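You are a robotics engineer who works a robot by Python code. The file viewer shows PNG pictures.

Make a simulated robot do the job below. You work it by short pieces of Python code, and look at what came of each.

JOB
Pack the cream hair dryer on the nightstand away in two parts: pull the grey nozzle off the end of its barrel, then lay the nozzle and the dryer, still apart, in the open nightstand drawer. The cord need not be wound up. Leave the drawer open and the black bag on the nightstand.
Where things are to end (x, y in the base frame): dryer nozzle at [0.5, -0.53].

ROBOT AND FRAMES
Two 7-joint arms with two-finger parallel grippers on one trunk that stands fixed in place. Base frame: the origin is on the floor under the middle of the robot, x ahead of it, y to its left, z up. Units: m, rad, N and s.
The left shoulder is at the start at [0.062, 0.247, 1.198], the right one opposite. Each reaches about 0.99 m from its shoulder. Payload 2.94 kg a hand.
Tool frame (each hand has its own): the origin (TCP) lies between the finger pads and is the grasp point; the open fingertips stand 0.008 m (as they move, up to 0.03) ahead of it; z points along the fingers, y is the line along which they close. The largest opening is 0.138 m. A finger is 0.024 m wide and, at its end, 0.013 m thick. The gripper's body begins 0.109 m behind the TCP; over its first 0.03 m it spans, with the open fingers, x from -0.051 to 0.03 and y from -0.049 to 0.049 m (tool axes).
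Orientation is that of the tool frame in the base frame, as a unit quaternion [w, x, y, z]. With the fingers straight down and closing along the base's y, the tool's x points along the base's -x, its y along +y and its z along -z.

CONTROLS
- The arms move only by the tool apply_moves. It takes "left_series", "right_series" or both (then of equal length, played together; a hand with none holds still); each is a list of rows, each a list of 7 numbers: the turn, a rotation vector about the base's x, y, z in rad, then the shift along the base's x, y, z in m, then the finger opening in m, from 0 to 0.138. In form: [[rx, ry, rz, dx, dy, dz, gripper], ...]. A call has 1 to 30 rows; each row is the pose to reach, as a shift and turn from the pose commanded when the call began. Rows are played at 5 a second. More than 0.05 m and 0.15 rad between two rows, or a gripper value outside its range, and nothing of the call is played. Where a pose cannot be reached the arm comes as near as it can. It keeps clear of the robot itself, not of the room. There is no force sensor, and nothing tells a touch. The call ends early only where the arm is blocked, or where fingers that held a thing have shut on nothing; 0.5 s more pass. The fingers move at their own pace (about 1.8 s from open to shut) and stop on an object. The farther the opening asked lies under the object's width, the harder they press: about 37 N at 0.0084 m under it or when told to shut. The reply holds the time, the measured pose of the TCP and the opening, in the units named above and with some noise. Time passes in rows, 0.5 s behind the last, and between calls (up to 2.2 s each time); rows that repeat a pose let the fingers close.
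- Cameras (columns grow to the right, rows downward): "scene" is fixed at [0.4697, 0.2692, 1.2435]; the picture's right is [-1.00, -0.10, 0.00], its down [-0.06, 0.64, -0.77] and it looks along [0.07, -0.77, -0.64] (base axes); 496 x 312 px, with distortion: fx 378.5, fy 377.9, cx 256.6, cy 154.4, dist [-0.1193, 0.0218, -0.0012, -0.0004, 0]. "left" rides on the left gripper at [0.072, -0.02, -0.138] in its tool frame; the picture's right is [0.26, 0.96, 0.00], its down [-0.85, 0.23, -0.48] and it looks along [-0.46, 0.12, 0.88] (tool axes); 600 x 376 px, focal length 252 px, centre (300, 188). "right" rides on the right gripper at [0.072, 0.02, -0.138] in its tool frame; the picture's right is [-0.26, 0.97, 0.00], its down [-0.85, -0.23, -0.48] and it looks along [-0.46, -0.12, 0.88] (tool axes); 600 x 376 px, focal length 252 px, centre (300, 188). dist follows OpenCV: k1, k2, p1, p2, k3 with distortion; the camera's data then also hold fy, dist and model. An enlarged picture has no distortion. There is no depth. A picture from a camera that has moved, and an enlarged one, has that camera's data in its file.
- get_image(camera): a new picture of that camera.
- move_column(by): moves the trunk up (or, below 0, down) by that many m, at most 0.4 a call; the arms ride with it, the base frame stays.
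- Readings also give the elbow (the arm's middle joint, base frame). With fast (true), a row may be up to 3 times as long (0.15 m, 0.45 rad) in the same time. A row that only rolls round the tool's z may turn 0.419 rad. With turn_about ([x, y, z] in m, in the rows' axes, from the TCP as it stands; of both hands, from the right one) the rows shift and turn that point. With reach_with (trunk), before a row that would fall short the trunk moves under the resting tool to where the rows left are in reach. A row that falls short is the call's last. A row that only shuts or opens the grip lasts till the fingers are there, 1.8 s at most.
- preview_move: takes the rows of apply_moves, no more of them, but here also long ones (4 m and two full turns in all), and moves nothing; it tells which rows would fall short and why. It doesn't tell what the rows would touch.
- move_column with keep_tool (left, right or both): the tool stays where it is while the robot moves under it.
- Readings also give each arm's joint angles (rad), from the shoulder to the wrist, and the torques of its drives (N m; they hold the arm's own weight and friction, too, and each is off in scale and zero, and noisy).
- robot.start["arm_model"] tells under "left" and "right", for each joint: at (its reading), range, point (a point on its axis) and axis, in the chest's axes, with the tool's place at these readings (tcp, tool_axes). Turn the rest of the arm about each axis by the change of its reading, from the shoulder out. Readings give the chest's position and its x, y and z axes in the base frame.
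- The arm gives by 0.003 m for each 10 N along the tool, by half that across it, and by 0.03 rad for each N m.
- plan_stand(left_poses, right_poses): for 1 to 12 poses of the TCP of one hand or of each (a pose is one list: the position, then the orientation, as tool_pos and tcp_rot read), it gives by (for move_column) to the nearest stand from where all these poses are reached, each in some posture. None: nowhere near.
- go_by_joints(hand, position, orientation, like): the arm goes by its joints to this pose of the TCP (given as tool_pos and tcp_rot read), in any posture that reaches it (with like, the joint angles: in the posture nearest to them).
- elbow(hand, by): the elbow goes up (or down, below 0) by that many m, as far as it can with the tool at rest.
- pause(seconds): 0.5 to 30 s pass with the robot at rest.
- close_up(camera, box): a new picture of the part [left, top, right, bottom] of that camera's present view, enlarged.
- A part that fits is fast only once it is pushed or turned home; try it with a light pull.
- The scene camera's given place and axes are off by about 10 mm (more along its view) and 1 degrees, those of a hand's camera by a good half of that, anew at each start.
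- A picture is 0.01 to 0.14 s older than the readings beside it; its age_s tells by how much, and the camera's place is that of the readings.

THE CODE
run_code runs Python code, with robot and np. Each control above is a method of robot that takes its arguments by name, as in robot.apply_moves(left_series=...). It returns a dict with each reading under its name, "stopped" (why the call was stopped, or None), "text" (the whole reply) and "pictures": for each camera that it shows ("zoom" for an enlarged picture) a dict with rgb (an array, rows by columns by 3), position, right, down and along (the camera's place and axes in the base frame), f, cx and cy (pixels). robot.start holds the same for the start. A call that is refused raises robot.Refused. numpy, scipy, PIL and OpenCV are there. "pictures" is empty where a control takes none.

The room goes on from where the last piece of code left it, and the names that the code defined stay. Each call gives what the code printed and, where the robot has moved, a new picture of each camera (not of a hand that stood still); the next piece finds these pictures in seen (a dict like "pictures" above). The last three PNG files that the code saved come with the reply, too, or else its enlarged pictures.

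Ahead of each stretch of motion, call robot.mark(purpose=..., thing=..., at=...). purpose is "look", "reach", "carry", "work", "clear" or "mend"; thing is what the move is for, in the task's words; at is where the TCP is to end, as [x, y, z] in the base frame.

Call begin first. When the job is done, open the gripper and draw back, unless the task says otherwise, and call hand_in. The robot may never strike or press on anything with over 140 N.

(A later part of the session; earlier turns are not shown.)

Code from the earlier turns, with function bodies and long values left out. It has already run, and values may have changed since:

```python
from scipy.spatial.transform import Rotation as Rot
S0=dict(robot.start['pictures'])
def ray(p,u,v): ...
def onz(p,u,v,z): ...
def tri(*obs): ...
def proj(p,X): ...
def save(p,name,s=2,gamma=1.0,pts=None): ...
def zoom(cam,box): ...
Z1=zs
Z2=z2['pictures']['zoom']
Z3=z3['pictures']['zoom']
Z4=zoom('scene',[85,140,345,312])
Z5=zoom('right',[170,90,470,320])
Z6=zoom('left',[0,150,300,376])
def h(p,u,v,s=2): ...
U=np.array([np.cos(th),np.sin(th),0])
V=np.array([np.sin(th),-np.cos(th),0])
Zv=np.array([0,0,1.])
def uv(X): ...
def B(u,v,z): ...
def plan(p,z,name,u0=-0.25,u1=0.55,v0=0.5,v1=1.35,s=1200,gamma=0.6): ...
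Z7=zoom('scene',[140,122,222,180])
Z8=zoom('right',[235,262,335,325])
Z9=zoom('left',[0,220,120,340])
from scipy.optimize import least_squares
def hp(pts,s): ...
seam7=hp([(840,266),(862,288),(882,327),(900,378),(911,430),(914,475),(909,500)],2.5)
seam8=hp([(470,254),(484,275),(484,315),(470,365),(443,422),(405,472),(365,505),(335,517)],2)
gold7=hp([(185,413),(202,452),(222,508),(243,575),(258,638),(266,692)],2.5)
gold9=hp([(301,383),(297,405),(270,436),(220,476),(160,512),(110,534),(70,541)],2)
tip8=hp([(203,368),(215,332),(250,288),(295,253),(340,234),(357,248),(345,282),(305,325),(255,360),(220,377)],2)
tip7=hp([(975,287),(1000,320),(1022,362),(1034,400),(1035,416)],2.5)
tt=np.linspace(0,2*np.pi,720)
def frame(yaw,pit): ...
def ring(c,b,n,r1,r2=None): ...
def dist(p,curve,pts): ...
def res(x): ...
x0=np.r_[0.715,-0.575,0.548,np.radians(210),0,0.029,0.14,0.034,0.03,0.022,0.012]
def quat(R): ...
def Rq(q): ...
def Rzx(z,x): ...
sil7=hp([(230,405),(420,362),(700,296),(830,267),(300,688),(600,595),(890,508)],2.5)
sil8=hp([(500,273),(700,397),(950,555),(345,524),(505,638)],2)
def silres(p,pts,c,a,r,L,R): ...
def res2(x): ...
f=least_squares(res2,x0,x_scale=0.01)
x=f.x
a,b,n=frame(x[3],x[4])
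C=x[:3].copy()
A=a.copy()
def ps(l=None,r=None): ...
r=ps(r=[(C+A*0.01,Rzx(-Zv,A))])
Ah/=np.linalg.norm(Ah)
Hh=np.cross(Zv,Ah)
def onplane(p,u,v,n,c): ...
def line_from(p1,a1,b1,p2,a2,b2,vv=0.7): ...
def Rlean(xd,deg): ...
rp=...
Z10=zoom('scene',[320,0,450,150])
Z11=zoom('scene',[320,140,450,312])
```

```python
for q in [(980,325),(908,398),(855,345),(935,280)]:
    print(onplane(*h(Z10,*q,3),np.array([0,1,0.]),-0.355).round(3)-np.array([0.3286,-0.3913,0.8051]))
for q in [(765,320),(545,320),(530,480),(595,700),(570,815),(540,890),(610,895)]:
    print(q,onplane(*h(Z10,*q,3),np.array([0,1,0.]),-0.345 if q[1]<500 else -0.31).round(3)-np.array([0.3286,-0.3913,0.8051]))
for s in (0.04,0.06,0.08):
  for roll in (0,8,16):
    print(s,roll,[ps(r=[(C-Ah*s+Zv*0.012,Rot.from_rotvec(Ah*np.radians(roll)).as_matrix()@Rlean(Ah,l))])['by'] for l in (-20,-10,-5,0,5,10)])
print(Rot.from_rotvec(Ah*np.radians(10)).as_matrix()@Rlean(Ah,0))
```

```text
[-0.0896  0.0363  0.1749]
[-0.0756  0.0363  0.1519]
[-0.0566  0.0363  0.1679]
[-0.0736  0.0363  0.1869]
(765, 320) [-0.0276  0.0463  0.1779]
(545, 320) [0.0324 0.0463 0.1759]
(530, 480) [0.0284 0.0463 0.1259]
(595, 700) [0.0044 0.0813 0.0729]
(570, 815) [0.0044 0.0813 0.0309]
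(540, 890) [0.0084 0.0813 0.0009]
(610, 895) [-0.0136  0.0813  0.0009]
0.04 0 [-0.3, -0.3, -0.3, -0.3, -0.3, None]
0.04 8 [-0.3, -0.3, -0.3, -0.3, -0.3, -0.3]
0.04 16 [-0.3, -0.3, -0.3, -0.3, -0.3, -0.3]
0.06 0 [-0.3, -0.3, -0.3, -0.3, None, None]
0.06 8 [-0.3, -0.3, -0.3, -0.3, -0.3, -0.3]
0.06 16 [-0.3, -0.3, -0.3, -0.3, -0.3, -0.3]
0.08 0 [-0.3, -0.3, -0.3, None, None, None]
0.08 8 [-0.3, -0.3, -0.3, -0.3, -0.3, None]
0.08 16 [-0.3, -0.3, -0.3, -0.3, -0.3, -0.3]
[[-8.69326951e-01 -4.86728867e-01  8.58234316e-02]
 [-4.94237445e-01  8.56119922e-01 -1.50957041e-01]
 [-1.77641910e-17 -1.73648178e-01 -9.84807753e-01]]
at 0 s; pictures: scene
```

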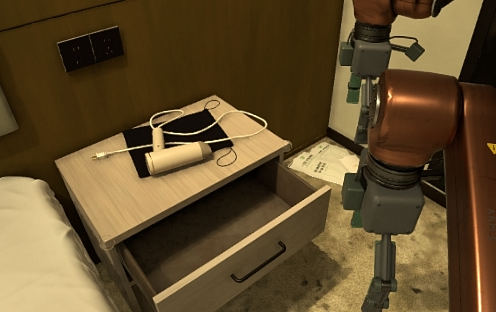

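```python
from scipy.spatial.transform import Slerp
from scipy.interpolate import PchipInterpolator
st=robot.start
cmd={s:[np.array(st[s+'_tool_pos']),Rq(st[s+'_tcp_rot']),0.138] for s in ('left','right')}
def path(side,wps,n):
    """wps: (row, pos, R, grip); smooth monotone interpolation; holds after last"""
    p0,R0,g0=cmd[side]
    ts=[-1,0]+[w[0] for w in wps];vals=[np.r_[0,0,0,0,0,0,g0]]*2
    for t,p,R,g in wps:
        vals.append(np.r_[Rot.from_matrix(R@R0.T).as_rotvec(),np.array(p)-p0,g])
    ts.append(max(ts[-1],n)+1);vals.append(vals[-1])
    rows=PchipInterpolator(ts,np.array(vals))(np.arange(1,n+1))
    rows[:,6]=np.clip(rows[:,6],0,0.138)
    al=np.vstack([vals[0],rows])
    ds=np.linalg.norm(np.diff(al[:,3:6],axis=0),axis=1).max()
    Rs=Rot.from_rotvec(al[:,:3]);dr=(Rs[1:]*Rs[:-1].inv()).magnitude().max()
    assert ds<0.0499 and dr<0.1499,(side,ds,dr)
    return rows
def show(r):
    print('t',r.get('time'),'stopped',r['stopped'])
    for s in ('left','right'):
        if s+'_tool_pos' in r:
            p=np.array(r[s+'_tool_pos']);R=Rq(r[s+'_tcp_rot'])
            print(s,p,'uv',uv(p),'err',(p-cmd[s][0]).round(4),Rot.from_matrix(R@cmd[s][1].T).as_rotvec().round(3),'gap',r[s+'_finger_gap'],'\n  q',r[s+'_joint angles'],'tau',r[s+'_joint torques'],'elbow',r[s+'_elbow'])
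    print('chest',r.get('chest position'),r.get('trunk travel left (down, up)'))
def go(left=None,right=None,preview=False):
    global last
    n=max(w[-1][0] for w in (left,right) if w)
    k={}
    if left:k['left_series']=path('left',left,n).tolist()
    if right:k['right_series']=path('right',right,n).tolist()
    if preview:
        print(robot.preview_move(**k)['text']);return
    r=robot.apply_moves(**k)
    for s,w in (('left',left),('right',right)):
        if w:cmd[s]=[np.array(w[-1][1]),w[-1][2],w[-1][3]]
    last=r;show(r)
    if r['stopped']:print(r['text'])
    return r
AM=st['arm_model']
def fk(side,q,cp,ca):
    m=AM[side];R=np.eye(3);t=np.zeros(3);pts=[]
    for i in range(7):
        Ri=Rot.from_rotvec(np.array(m['axis'][i])*(q[i]-m['at'][i])).as_matrix();p=np.array(m['point'][i])
        pts.append(R@p+t);t=t+R@(p-Ri@p);R=R@Ri
    Cc=np.array(ca).T
    return cp+Cc@(R@m['tcp']+t),Cc@R@np.array(m['tool_axes']).T,[cp+Cc@p for p in pts]
def ik(side,p,R,q0,cp,ca):
    rg=np.array(AM[side]['range']);q0=np.clip(q0,rg[:,0]+1e-3,rg[:,1]-1e-3)
    def f(q):
        pp,RR,_=fk(side,q,cp,ca);return np.r_[(pp-p)*5,Rot.from_matrix(RR@R.T).as_rotvec(),0.01*(q-q0)]
    s=least_squares(f,q0,bounds=(rg[:,0],rg[:,1]));return s.x,np.linalg.norm(s.fun[:6])
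cp=np.array(st['chest position']);ca=st['chest axes']
PR1=np.array([0.63,-0.50,0.77]);RR1=Rlean(Ah,0)
PL1=B(0.29,0.55,0.98);RL1=Rzx(V,-U)
wl=[(18,PL1,RL1,0.105)];wr=[(18,PR1,RR1,0.095)]
go(left=wl,right=wr,preview=True)
for s,w in (('left',wl),('right',wr)):
    q=np.array(st[s+'_joint angles'])
    for row in path(s,w,18):
        q,e=ik(s,cmd[s][0]+row[3:6],Rot.from_rotvec(row[:3]).as_matrix()@cmd[s][1],q,cp,ca)
    print(s,q.round(2),e,fk(s,q,cp,ca)[2][3].round(3))
for dz in (0.1,0.2,0.32):
    q,e=ik('right',PR1,RR1,q,cp-[0,0,dz],ca);print(q.round(2),e)
```

```text
every row is in reach
left [ 0.31 -0.08 -0.72  1.84 -0.04 -0.49  1.7 ] 5.180365735205227e-06 [0.155 0.191 0.838]
right [ 0.73  0.98 -0.62  1.34  1.15 -1.54 -0.19] 4.940544441590356e-06 [ 0.273 -0.521  1.05 ]
[ 0.8   1.08 -0.55  1.46  1.24 -1.7  -0.14] 2.23001328408384e-05
[ 0.92  1.14 -0.5   1.49  1.33 -1.86 -0.11] 1.9462252351223964e-05
[ 1.17  1.21 -0.56  1.42  1.46 -2.01 -0.1 ] 7.210129733524964e-05
at 0 s; pictures: scene
```

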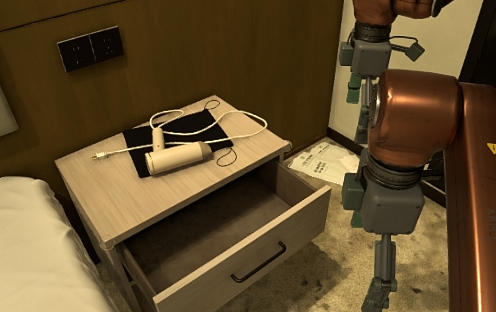

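```python
PR1=np.array([0.655,-0.505,0.71]);PL1=B(0.30,0.57,0.95)
robot.mark(purpose='reach',thing='hair dryer',at=(C-Ah*0.058+Zv*0.012).tolist())
r=go(left=[(18,PL1,RL1,0.105)],right=[(18,PR1,RR1,0.095)])
if not r['stopped']:
    r=robot.move_column(by=-0.32,keep_tool='right');show(r);print(r['text']);last=r
```

```text
t 4.4 stopped None
left [ 0.6122 -0.1938  0.9499] uv [0.2998 0.5678 0.9499] err [-0.0016  0.0014 -0.0001] [-0.001 -0.002 -0.002] gap 0.1041 
  q [0.368, -0.037, -0.744, 1.709, -0.115, -0.367, 1.845] tau [14.76, -7.37, 2.22, 11.62, -1.1, 1.47, -0.1] elbow [0.1759, 0.2027, 0.8399]
right [ 0.6531 -0.5043  0.7086] uv [0.1109 0.8177 0.7086] err [-0.0019  0.0007 -0.0014] [-0.002  0.001 -0.006] gap 0.0964 
  q [0.792, 0.862, -0.691, 1.077, 1.11, -1.424, -0.298] tau [26.63, 12.51, 8.6, 4.37, -1.02, 0.12, -0.16] elbow [0.3009, -0.4831, 1.0305]
chest [0.0279, -0.0003, 1.1957] [-0.366, 0.368]
t 9.9 stopped None
left [ 0.6128 -0.1962  0.6301] uv [0.2986 0.57   0.6301] err [-0.001  -0.001  -0.3199] [ 0.004 -0.002 -0.004] gap 0.1041 
  q [0.431, -0.037, -0.803, 1.988, -0.291, -0.469, 1.78] tau [8.84, -7.24, -0.63, 11.26, -1.16, 1.56, -0.09] elbow [0.189, 0.1995, 0.4932]
right [ 0.6544 -0.5052  0.7099] uv [0.1112 0.8192 0.7099] err [-0.0006 -0.0002 -0.0001] [0.    0.    0.003] gap 0.0959 
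  q [0.929, 1.487, -0.145, 1.834, 1.588, -1.908, 0.037] tau [17.61, 16.36, 11.53, 0.91, -0.94, -0.02, -0.13] elbow [0.3261, -0.5937, 0.8534]
chest [0.1482, -0.0007, 0.8754] [-0.046, 0.688]
time: 9.9
left_tool_pos: [0.6128, -0.1962, 0.6301]
left_tcp_rot: [0.268, -0.266, 0.656, -0.654]
left_finger_gap: 0.1041
left_joint angles: [0.431, -0.037, -0.803, 1.988, -0.291, -0.469, 1.78]
left_joint torques: [8.84, -7.24, -0.63, 11.26, -1.16, 1.56, -0.09]
left_elbow: [0.189, 0.1995, 0.4932]
right_tool_pos: [0.6544, -0.5052, 0.7099]
right_tcp_rot: [0.0, -0.257, 0.966, 0.0]
right_finger_gap: 0.0959
right_joint angles: [0.929, 1.487, -0.145, 1.834, 1.588, -1.908, 0.037]
right_joint torques: [17.61, 16.36, 11.53, 0.91, -0.94, -0.02, -0.13]
right_elbow: [0.3261, -0.5937, 0.8534]
trunk travel left (down, up): [-0.046, 0.688]
chest position: [0.1482, -0.0007, 0.8754]
chest axes: [[0.9126, 0.0002, -0.4088], [0.0, 1.0, 0.0004], [0.4088, -0.0004, 0.9126]]
at 10 s; pictures: scene, right, left
```

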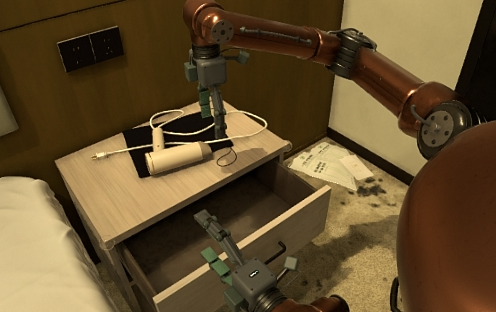

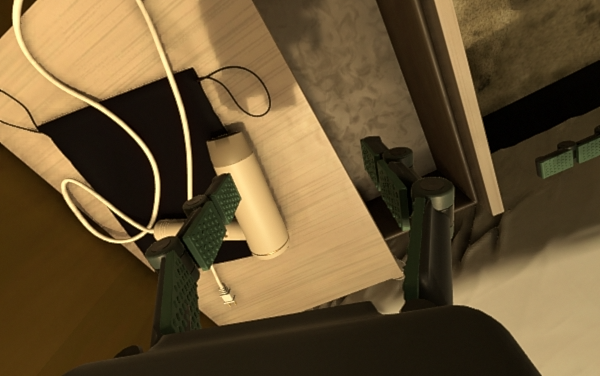

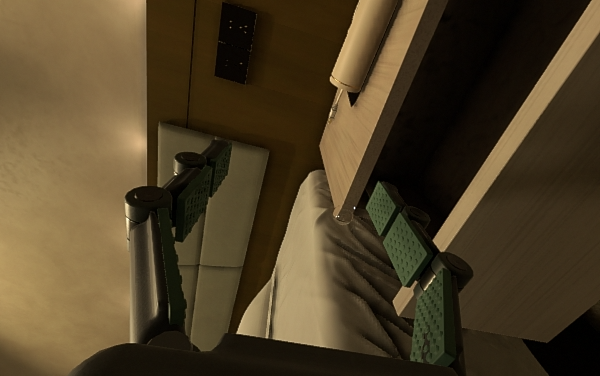

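```python
S1=dict(seen);r1=last
cmd['left'][0]=np.array(last['left_tool_pos']);cmd['left'][1]=Rq(last['left_tcp_rot'])
Y1=zoom('right',[120,100,360,310]);Y2=zoom('left',[290,0,450,135]);Y3=zoom('right',[185,110,305,200])
aa,bb,nn=frame(x[3],x[4])
model=np.vstack([ring(C,bb,nn,x[5])[::20],ring(C-aa*x[6],bb,nn,x[7])[::20],ring(C+aa*x[8],bb,nn,x[9],x[10])[::20]])
save(Y1,'a.png',2,0.7,model);save(Y2,'b.png',2,0.7,model);save(Y3,'c.png',2,0.7)
```

```text
at 10 s; pictures: a.png, b.png, c.png
```

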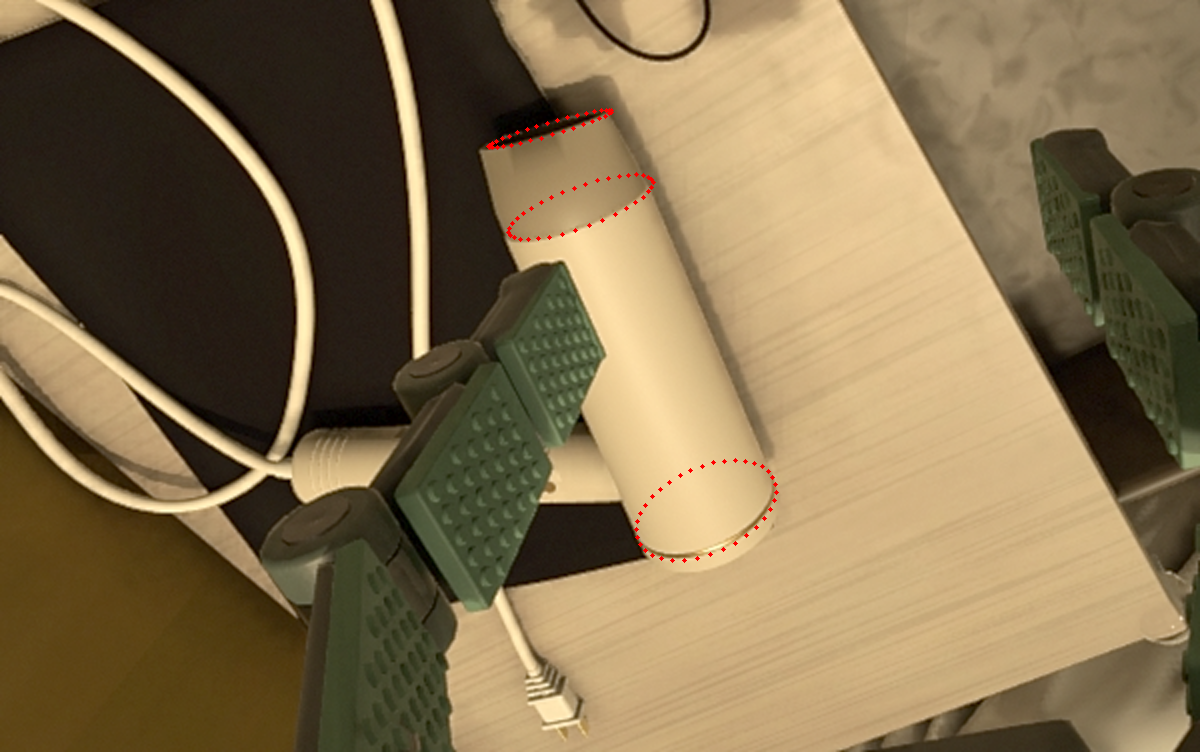

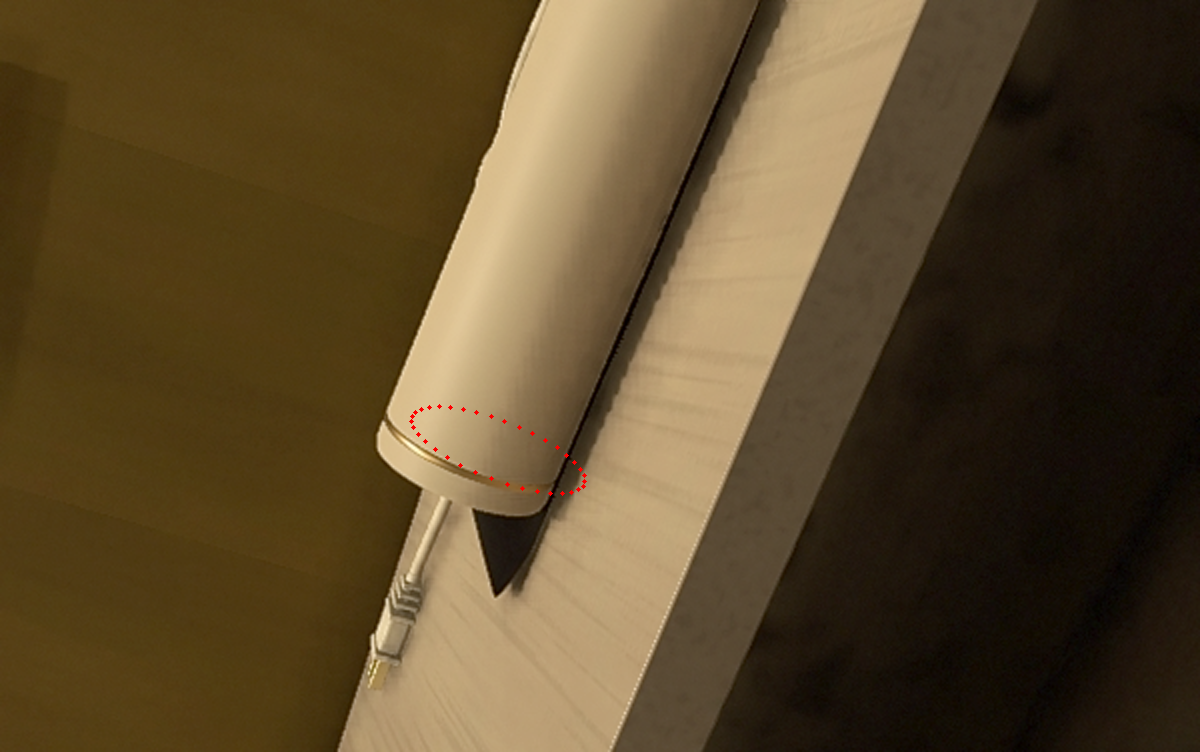

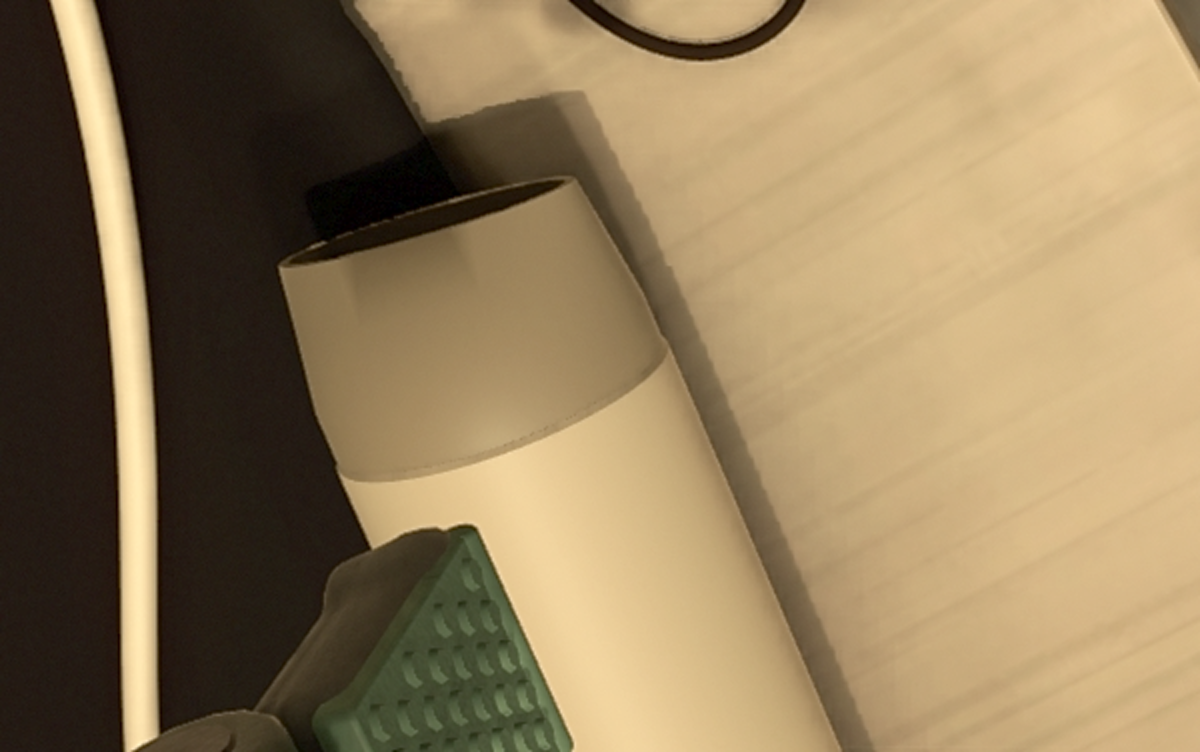

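```python
Y4=zoom('right',[340,100,600,290]);Y5=zoom('left',[170,110,450,330]);Y6=zoom('right',[0,40,280,216])
save(Y4,'a.png',2,0.6);save(Y5,'b.png',2,0.6);save(Y6,'c.png',2,0.6)
```

```text
at 10 s; pictures: a.png, b.png, c.png
```

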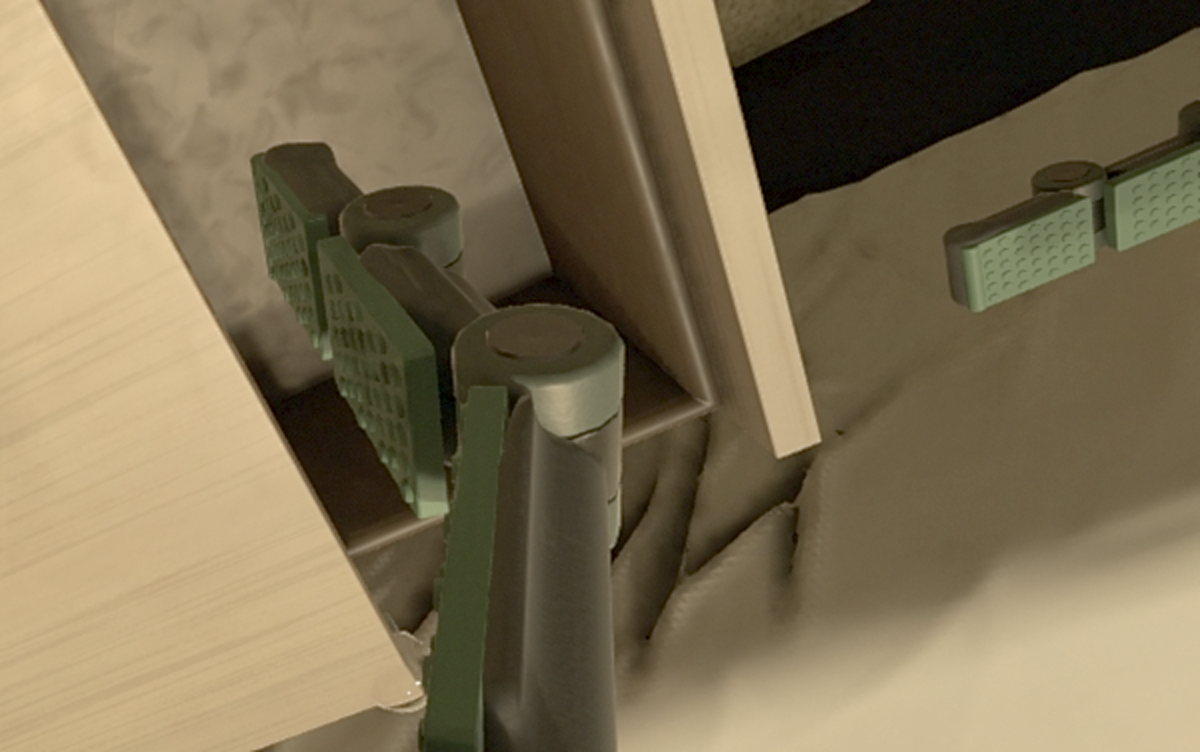

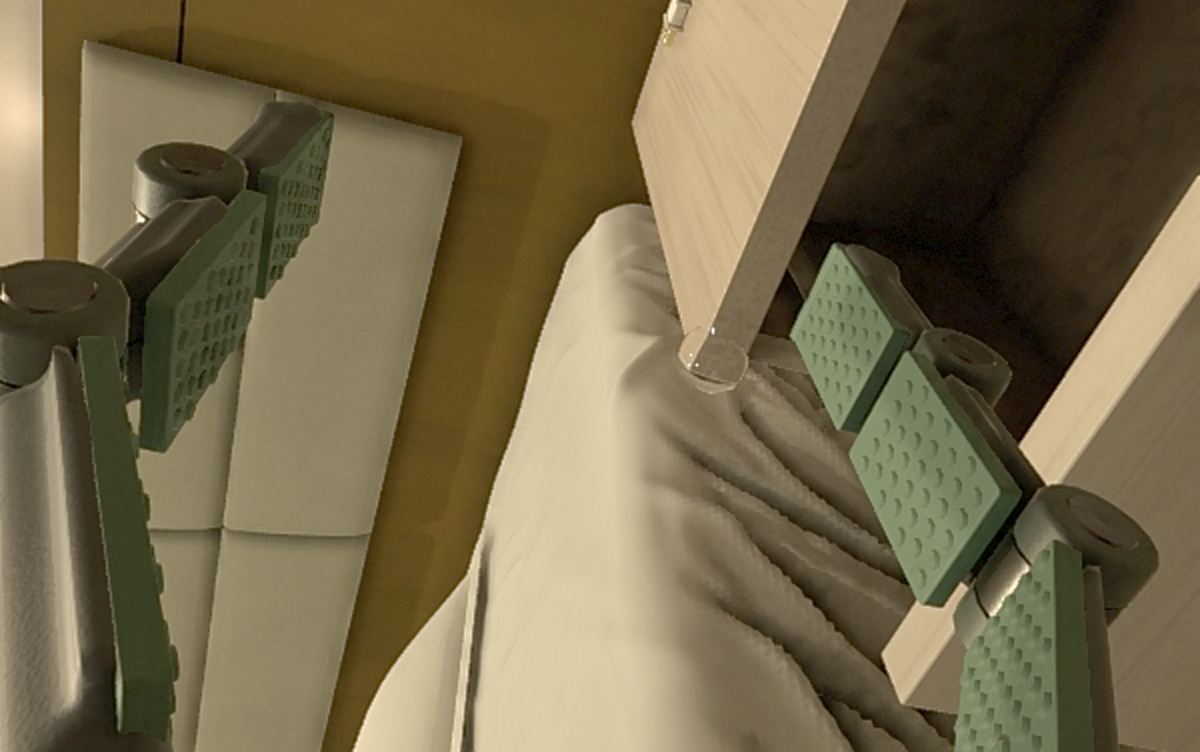

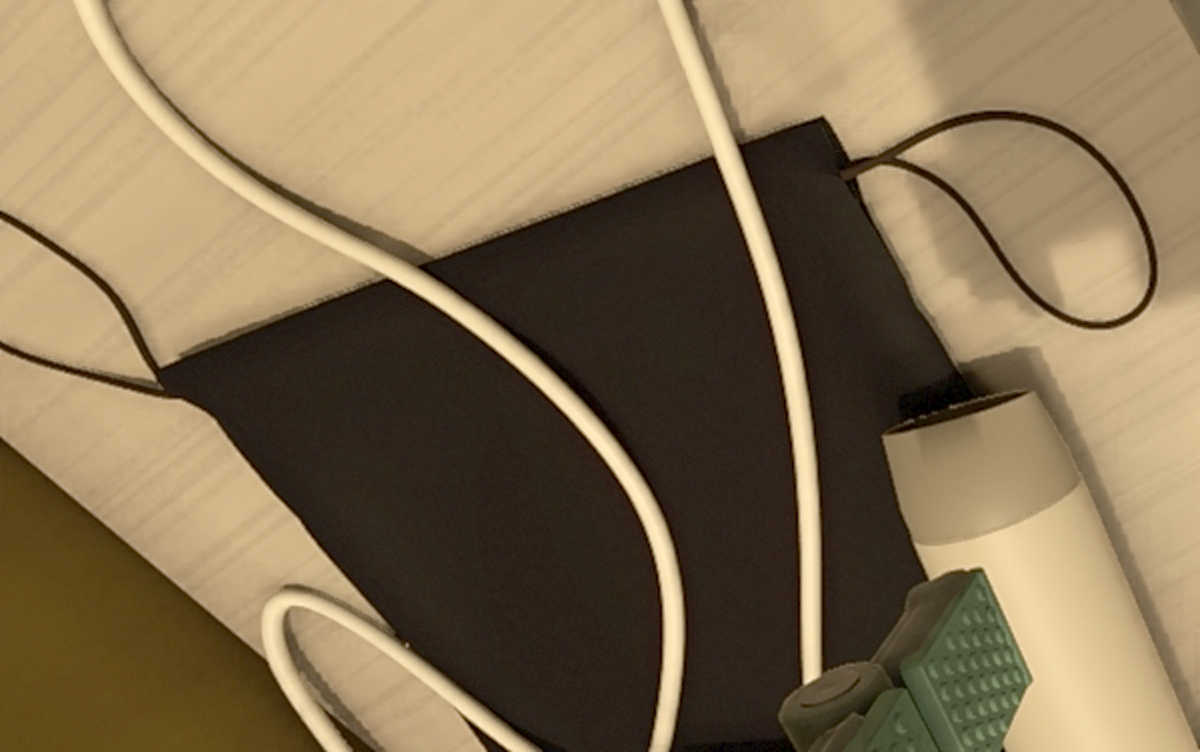

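```python
Y7=zoom('scene',[170,60,260,150]);Y8=zoom('scene',[170,200,300,312])
save(S0['left'],'a.png',2,0.6);save(Y7,'b.png',2.5,0.6);save(Y8,'c.png',2.5,0.6)
```

```text
at 10 s; pictures: a.png, b.png, c.png
```

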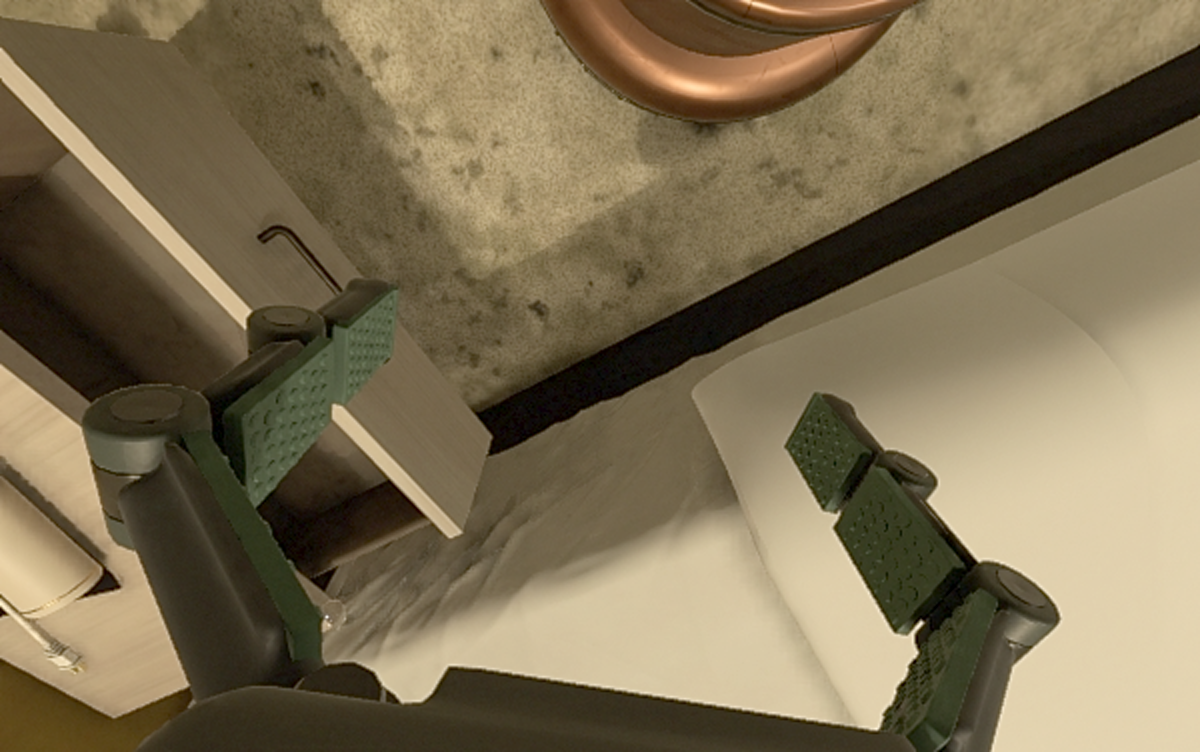

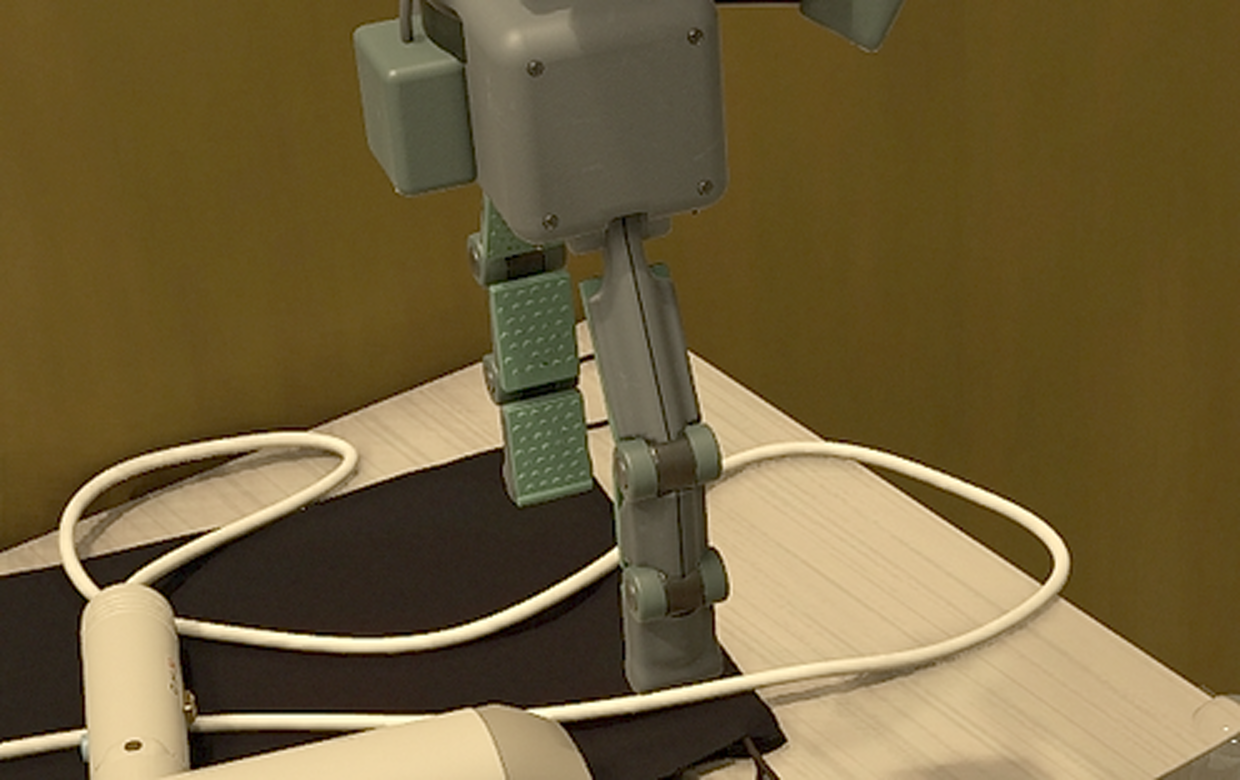

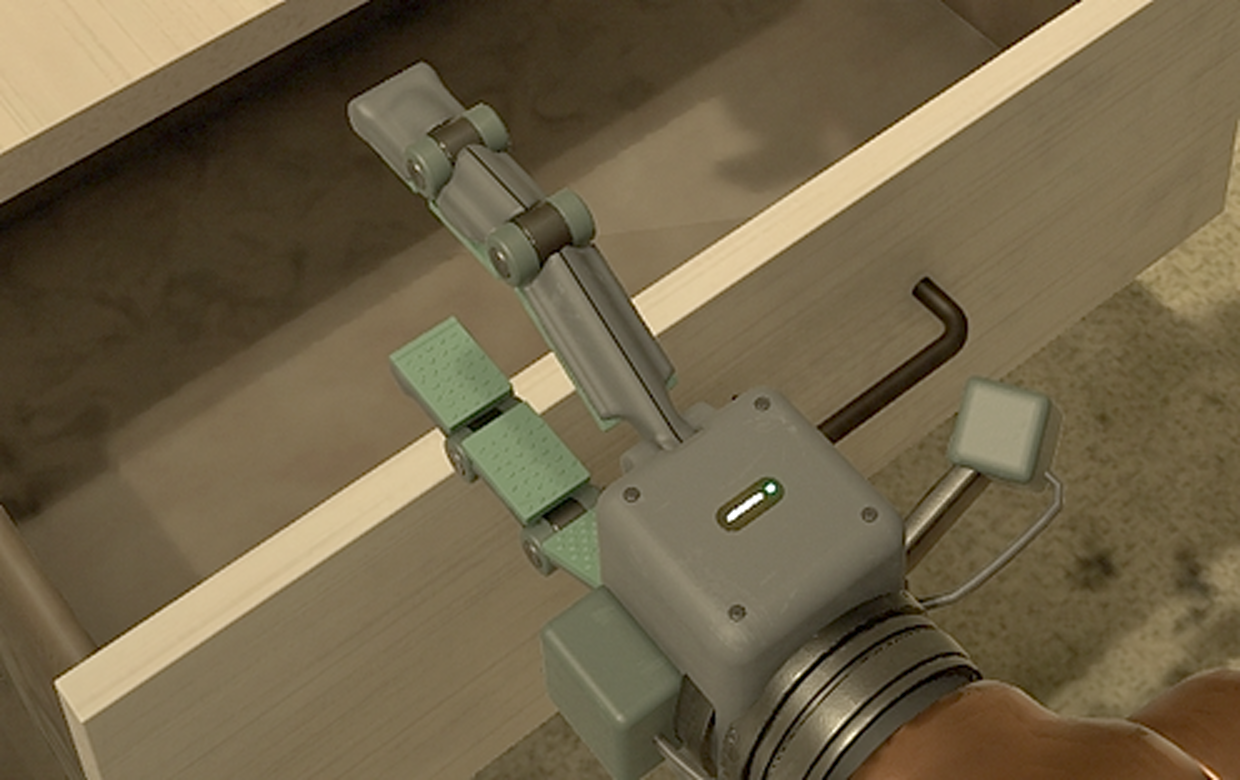

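```python
for p in (Z1,Z2,Z4,Z7,Z10,Z11,Y7,Y8,S0['scene'],S1['scene']):p['cam']='scene'
for p in (Z3,Z5,Z8,Y1,Y3,Y4,Y6,S0['right'],S1['right']):p['cam']='right'
for p in (Z6,Z9,Y2,Y5,S0['left'],S1['left']):p['cam']='left'
def corr(p,E,cam=None):
    e=E[cam or p['cam']];M=np.stack([p['right'],p['down'],p['along']],1);M2=M@Rot.from_rotvec(e[:3]).as_matrix()
    q=dict(p);q['position']=p['position']+M@e[3:];q['right'],q['down'],q['along']=M2.T;return q
pts={
'FLo':[h(Z4,294,582),h(Z5,1045,494),h(Z6,769,387),h(Y4,821,440),h(Y5,902,707),h(Y8,84,720,2.5)],
'FLi':[h(Z4,281,562),h(Z5,1028,511),h(Z6,749,397),h(Y4,778,458),h(Y5,881,655),h(Y8,55,682,2.5)],
'FRo':[h(Z4,909,169),h(Z5,330,110)],'FRi':[h(Z4,892,156),h(Z5,317,135)],
'FRb':[h(Z4,884,318),h(Z5,386,46),h(S0['left'],172,42)],
'HL':[h(Z4,564,476),h(Z5,799,317)],'HR':[h(Z4,730,359),h(Z5,617,216),h(S0['left'],262,238)],
'bagL':[h(Z4,243,135),h(Z6,202,480),h(Y2,497,597)],
'bagR':[(Z2,467,137),(Z3,139,133),h(Y6,823,117)],
'TBL':[(S0['scene'],55,161),h(Z6,190,696),h(Y5,632,123)],
'screw':[h(Z7,316,324,2.5),h(Y1,550,487)],
}
def pose(r,s):return np.array(r[s+'_tool_pos']),Rq(r[s+'_tcp_rot']),r[s+'_finger_gap']
F=[]
def fo(r,s,sy,o1,o2):F.append((pose(r,s),1,sy,o1));F.append((pose(r,s),-1,sy,o2))
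fo(r1,'right',-1,h(Y6,982,570),h(Y6,1033,680));fo(r1,'right',1,h(Y4,251,157),h(Y4,269,277))
fo(st,'right',-1,h(Z5,199,327),h(Z5,244,415));fo(st,'right',1,h(Z5,857,160),h(Z5,866,270))
fo(r1,'left',-1,h(Y5,334,113),h(Y5,319,222));fo(r1,'left',1,h(Y5,835,244),h(Y5,790,335))
fo(st,'left',-1,h(S0['left'],399,290),h(S0['left'],391,356));fo(st,'left',1,h(S0['left'],816,393),h(S0['left'],785,446))
fo(r1,'right',-1,h(Y7,592,491,2.5),h(Y7,518,504,2.5));fo(r1,'left',1,h(Y8,454,317,2.5),h(Y8,390,357,2.5))
fo(r1,'left',1,h(Y4,965,249),h(Y4,974,310));fo(st,'right',-1,h(Z10,558,657,3),h(Z10,493,654,3))
names=list(pts)
def ang(p,X,u,v):
    o,d=ray(p,u,v);w=X-o;L=np.linalg.norm(w);w=w/L-d
    return np.array([w@p['right'],w@p['down'],w@p['along']])/np.hypot(0.0015,0.0006/L)
def unpack(y):return {c:y[6*i:6*i+6] for i,c in enumerate(('scene','right','left'))}
def resb(y):
    E=unpack(y);out=[y[0:3]/0.012,y[3:6]/0.01,y[6:9]/0.008,y[9:12]/0.005,y[12:15]/0.008,y[15:18]/0.005,[(y[18]-0.008)/0.001,(y[20]-y[19]+0.002)/0.001,y[21]/0.001]]
    for (P,R,g),sx,sy,(p,u,v) in F:
        tz=y[18] if g>0.13 else (y[19] if g<0.1 else y[20])
        out.append(ang(corr(p,E),P+R@[sx*0.0115,sy*(g/2+y[21]),tz],u,v))
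    for i,nm in enumerate(names):
        for p,u,v in pts[nm]:out.append(ang(corr(p,E),y[22+3*i:25+3*i],u,v))
    return np.concatenate(out)
y0=np.r_[np.zeros(18),0.008,0.02,0.018,0,np.concatenate([tri(*pts[n_])[0] for n_ in names])]
fb=least_squares(resb,y0,x_scale=0.01,loss='soft_l1');E=unpack(fb.x)
print({k:v.round(4) for k,v in E.items()},fb.x[18:22].round(4),np.sqrt((fb.fun**2).mean()),np.abs(fb.fun).max())
for i,nm in enumerate(names):print(nm,uv(fb.x[22+3*i:25+3*i]))
c7,c8,c9,cY1,cY2,cY3=[corr(p,E) for p in (Z7,Z8,Z9,Y1,Y2,Y3)]
seamY=hp([(338,469),(380,481),(450,471),(530,446),(600,410),(650,375),(666,352)],2)
tipY=hp([(279,265),(330,262),(430,240),(530,204),(573,180),(500,187),(410,211),(320,243)],2)
goldY1=hp([(645,547),(685,556),(725,544),(760,518),(774,497)],2);goldY2=hp([(387,422),(420,452),(460,473),(505,486),(548,487)],2)
def res3(x):
    c=x[:3];a,b,n=frame(x[3],x[4]);r,L,R,l,e1,e2=x[5:]
    s_=ring(c,b,n,r);g_=ring(c-a*L,b,n,R);t_=ring(c+a*l,b,n,e1,e2)
    return np.r_[dist(c7,s_,seam7),dist(c8,s_,seam8),dist(cY3,s_,seamY),dist(c7,g_,gold7),dist(c9,g_,gold9),dist(cY1,g_,goldY1),dist(cY2,g_,goldY2),dist(c8,t_,tip8),dist(c7,t_,tip7),dist(cY3,t_,tipY),silres(c7,sil7,c,a,r,L,R),silres(c8,sil8,c,a,r,L,R)]
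f=least_squares(res3,x,x_scale=0.01);xd=f.x
print(xd.round(4),np.degrees(xd[3:5]),np.abs(f.fun).max(),uv(xd[:3]))
```

```text
{'scene': array([ 0.0069, -0.0002,  0.0101, -0.0007,  0.0042,  0.0112]), 'right': array([-0.0015, -0.0071, -0.0007,  0.0033,  0.0018, -0.0082]), 'left': array([-0.0041,  0.0113, -0.002 , -0.0041, -0.0043, -0.0022])} [0.0078 0.0237 0.0211 0.0004] 0.3922786601808865 1.648228325313508
FLo [0.4309 0.5967 0.4895]
FLi [0.4314 0.6145 0.4896]
FRo [-0.1214  0.601   0.4865]
FRi [-0.122   0.6183  0.4868]
FRb [-0.1214  0.5999  0.2987]
HL [0.2352 0.5949 0.4093]
HR [0.0747 0.5957 0.4085]
bagL [0.2883 0.9419 0.5263]
bagR [-0.0071  0.9006  0.5177]
TBL [0.4578 1.1924 0.5185]
screw [0.1969 0.9953 0.5617]
[ 0.7186 -0.5774  0.5476  3.6698 -0.0134  0.0272  0.1424  0.0313  0.0295
  0.024   0.011 ] [210.26649823  -0.76869709] 2.8628904606042385 [0.1063 0.9157 0.5476]
at 10 s; pictures: none, as the robot has not moved
```

```python
C=xd[:3].copy();Ah=np.array([np.cos(xd[3]),np.sin(xd[3]),0]);Hh=np.cross(Zv,Ah)
PG=C-Ah*0.062;PG[2]=0.562;RG=Rlean(Ah,0)
wr=[(5,PG+Zv*0.085+Ah*0.02,RG,0.09),(7,PG+Zv*0.04,RG,0.09),(10,PG,RG,0.09)]
t=robot.preview_move(right_series=path('right',wr,10).tolist())['text'];print(t)
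if 'every row' in t:
    robot.mark(purpose='reach',thing='hair dryer',at=PG.tolist())
    r=go(right=wr)
```

```text
every row is in reach
t 12.9 stopped None
left [ 0.6133 -0.1965  0.6297] uv [0.2987 0.5705 0.6297] err [ 0.0005 -0.0003 -0.0004] [0. 0. 0.] gap 0.1041 
  q [0.433, -0.038, -0.803, 1.99, -0.291, -0.473, 1.78] tau [8.91, -8.64, -0.22, 10.98, -1.13, 1.56, -0.15] elbow [0.1886, 0.2001, 0.4932]
right [ 0.7711 -0.5454  0.5617] uv [0.1661 0.9298 0.5617] err [-0.001   0.0007 -0.0003] [-0.002  0.001  0.002] gap 0.091 
  q [1.197, 1.223, -0.592, 1.288, 1.325, -1.656, -0.276] tau [23.08, 16.5, 10.85, 3.2, -0.99, -0.02, -0.14] elbow [0.411, -0.5362, 0.7957]
chest [0.1471, -0.0002, 0.8747] [-0.046, 0.688]
at 13 s; pictures: scene, right
```

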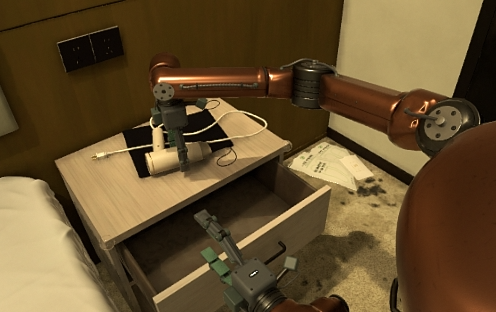

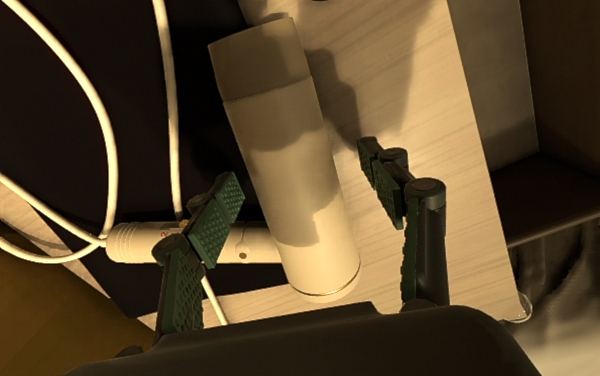

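```python
S2=dict(seen)
r=go(right=[(1,PG,RG,0.046)])
PH=B(0.23,0.72,0.645);RH=Rlean(-U,0)
if 0.052<r['right_finger_gap']<0.064:
    robot.mark(purpose='carry',thing='hair dryer',at=PH.tolist())
    r=go(right=[(3,PG+Zv*0.035,RG,0.046),(6,PG+Zv*0.08-V*0.04+U*0.01,RG,0.046)])
    z=zoom('scene',[80,70,290,202]);save(z,'a.png',2,0.7)
```

```text
t 14.1 stopped None
left [ 0.6133 -0.1965  0.6298] uv [0.2987 0.5705 0.6298] err [ 0.0005 -0.0003 -0.0003] [0. 0. 0.] gap 0.1041 
  q [0.433, -0.038, -0.803, 1.99, -0.291, -0.473, 1.78] tau [9.2, -8.25, -0.4, 11.14, -1.09, 1.6, -0.08] elbow [0.1886, 0.2001, 0.4932]
right [ 0.771  -0.5465  0.5624] uv [0.1652 0.9305 0.5624] err [-0.0011 -0.0004  0.0004] [-0.002  0.001  0.002] gap 0.0571 
  q [1.197, 1.225, -0.592, 1.288, 1.326, -1.656, -0.278] tau [23.41, 15.75, 10.71, 3.07, -0.82, -0.03, -0.11] elbow [0.4119, -0.5381, 0.7991]
chest [0.1471, -0.0003, 0.8747] [-0.046, 0.688]
t 15.9 stopped None
left [ 0.6129 -0.1945  0.6289] uv [0.2998 0.5688 0.6289] err [ 0.0001  0.0017 -0.0012] [0.002 0.004 0.   ] gap 0.1041 
  q [0.433, -0.038, -0.803, 1.991, -0.291, -0.475, 1.78] tau [9.37, -8.24, -0.51, 11.38, -1.2, 1.5, -0.12] elbow [0.1886, 0.2001, 0.4932]
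right [ 0.7498 -0.5114  0.6405] uv [0.1748 0.8906 0.6405] err [-0.0014 -0.0008 -0.0015] [0.    0.006 0.002] gap 0.0571 
  q [1.236, 1.316, -0.539, 1.485, 1.424, -1.791, -0.129] tau [25.35, 16.87, 13.23, 2.78, -1.24, 0.01, -0.08] elbow [0.3996, -0.5551, 0.8292]
chest [0.1487, -0.0007, 0.8739] [-0.046, 0.688]
at 16 s; pictures: scene, right, a.png
```

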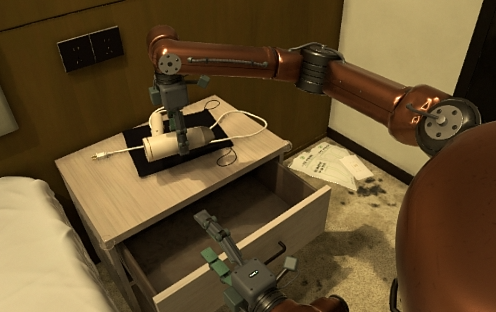

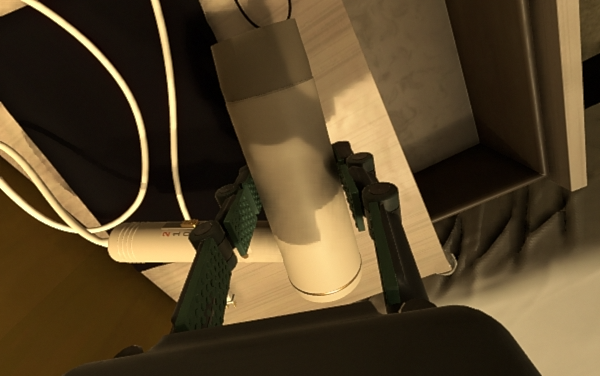

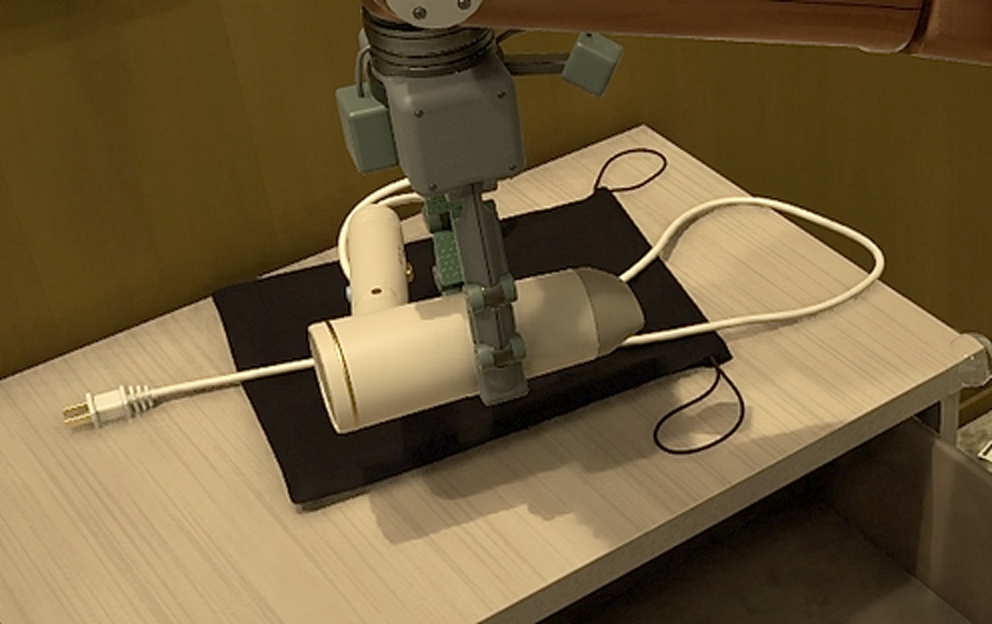

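```python
S3=dict(seen);r3=last
PH=B(0.23,0.745,0.645);RH=Rlean(-U,0);PL=B(0.290,0.732,0.6305)
wr=[(7,PH,RH,0.046),(10,PH,RH,0.046)];wl=[(6,B(0.292,0.665,0.6305),RL1,0.1),(10,PL,RL1,0.09)]
t=robot.preview_move(right_series=path('right',wr,10).tolist(),left_series=path('left',wl,10).tolist())['text'];print(t)
if 'every row' in t:
    robot.mark(purpose='carry',thing='hair dryer',at=PH.tolist())
    r=go(right=wr,left=wl)
    z=zoom('scene',[80,100,290,232]);save(z,'a.png',2,0.7)
```

```text
every row is in reach
t 19.0 stopped None
left [ 0.7209 -0.3156  0.6317] uv [0.2917 0.7309 0.6317] err [0.0004 0.002  0.0012] [-0.001  0.003  0.002] gap 0.0915 
  q [0.782, -0.276, -0.648, 1.421, -0.447, -0.311, 1.984] tau [15.67, -10.7, -0.68, 11.98, -1.09, 1.41, -0.12] elbow [0.291, 0.096, 0.5391]
right [ 0.6859 -0.3689  0.6445] uv [0.2294 0.7443 0.6445] err [-0.001   0.0001 -0.0005] [-0.003  0.001 -0.001] gap 0.0571 
  q [1.213, 1.353, -0.576, 1.96, 1.532, -1.766, 0.08] tau [22.76, 13.24, 13.71, 1.53, -1.36, 0.14, -0.12] elbow [0.3895, -0.5617, 0.8362]
chest [0.1486, -0.0003, 0.8747] [-0.046, 0.688]
at 19 s; pictures: scene, right, left, a.png
```

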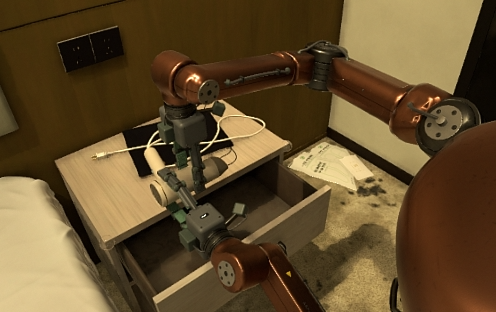

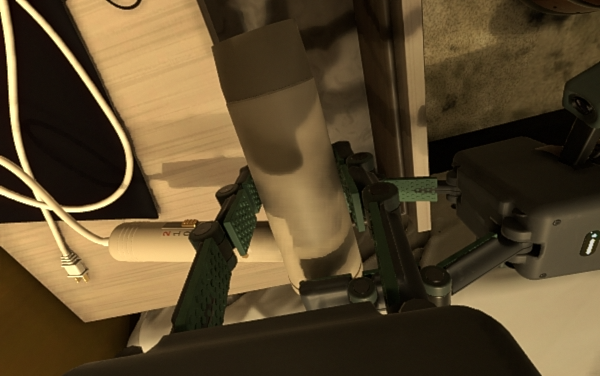

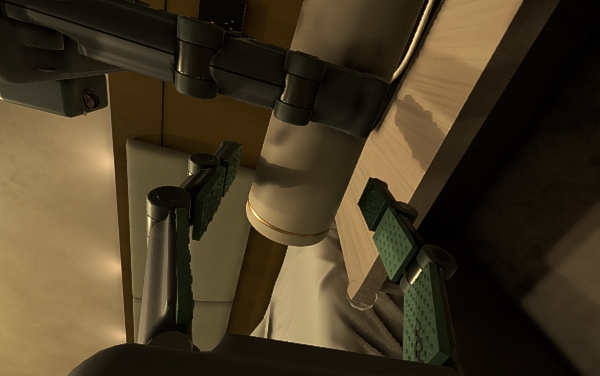

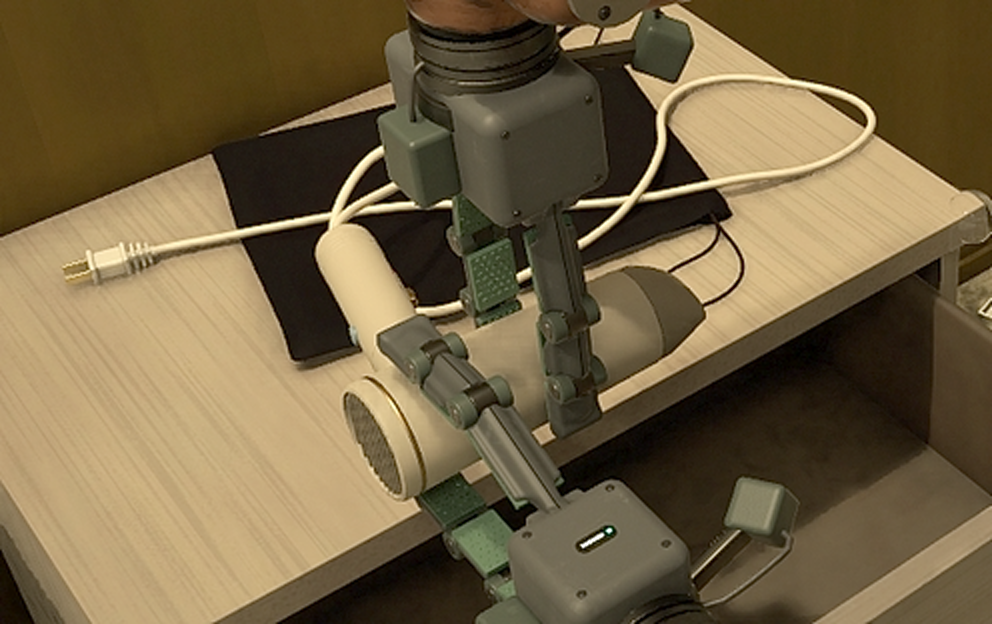

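```python
S4=dict(seen);r4=last
def zc(cam,box):return corr(zoom(cam,box),E,cam)
def dmodel(c,a):
    a=a/np.linalg.norm(a);b=np.cross(Zv,a);b/=np.linalg.norm(b);n=np.cross(a,b)
    return np.vstack([ring(c,b,n,xd[5])[::15],ring(c-a*xd[6],b,n,xd[7])[::15],ring(c+a*xd[8],b,n,xd[9],xd[10])[::15]])
P,R,g=pose(last,'right');Ct=RG.T@(C-np.array([0.771,-0.5465,0.5624]));Ct[1]=0;At=RG.T@frame(xd[3],xd[4])[0]
Cn=P+R@Ct;An=R@At;print(Ct,uv(Cn),uv(An))
W1=zc('left',[180,60,440,260]);W2=zc('right',[130,0,430,320]);W3=zc('scene',[135,140,245,215])
for w,nm in ((W1,'a'),(W2,'b'),(W3,'c')):save(w,nm+'.png',2,0.6,dmodel(Cn,An))
```

```text
[0.06082035 0.         0.01478492] [0.1685 0.7442 0.6299] [-9.999e-01 -7.000e-04 -1.080e-02]
at 19 s; pictures: a.png, b.png, c.png
```

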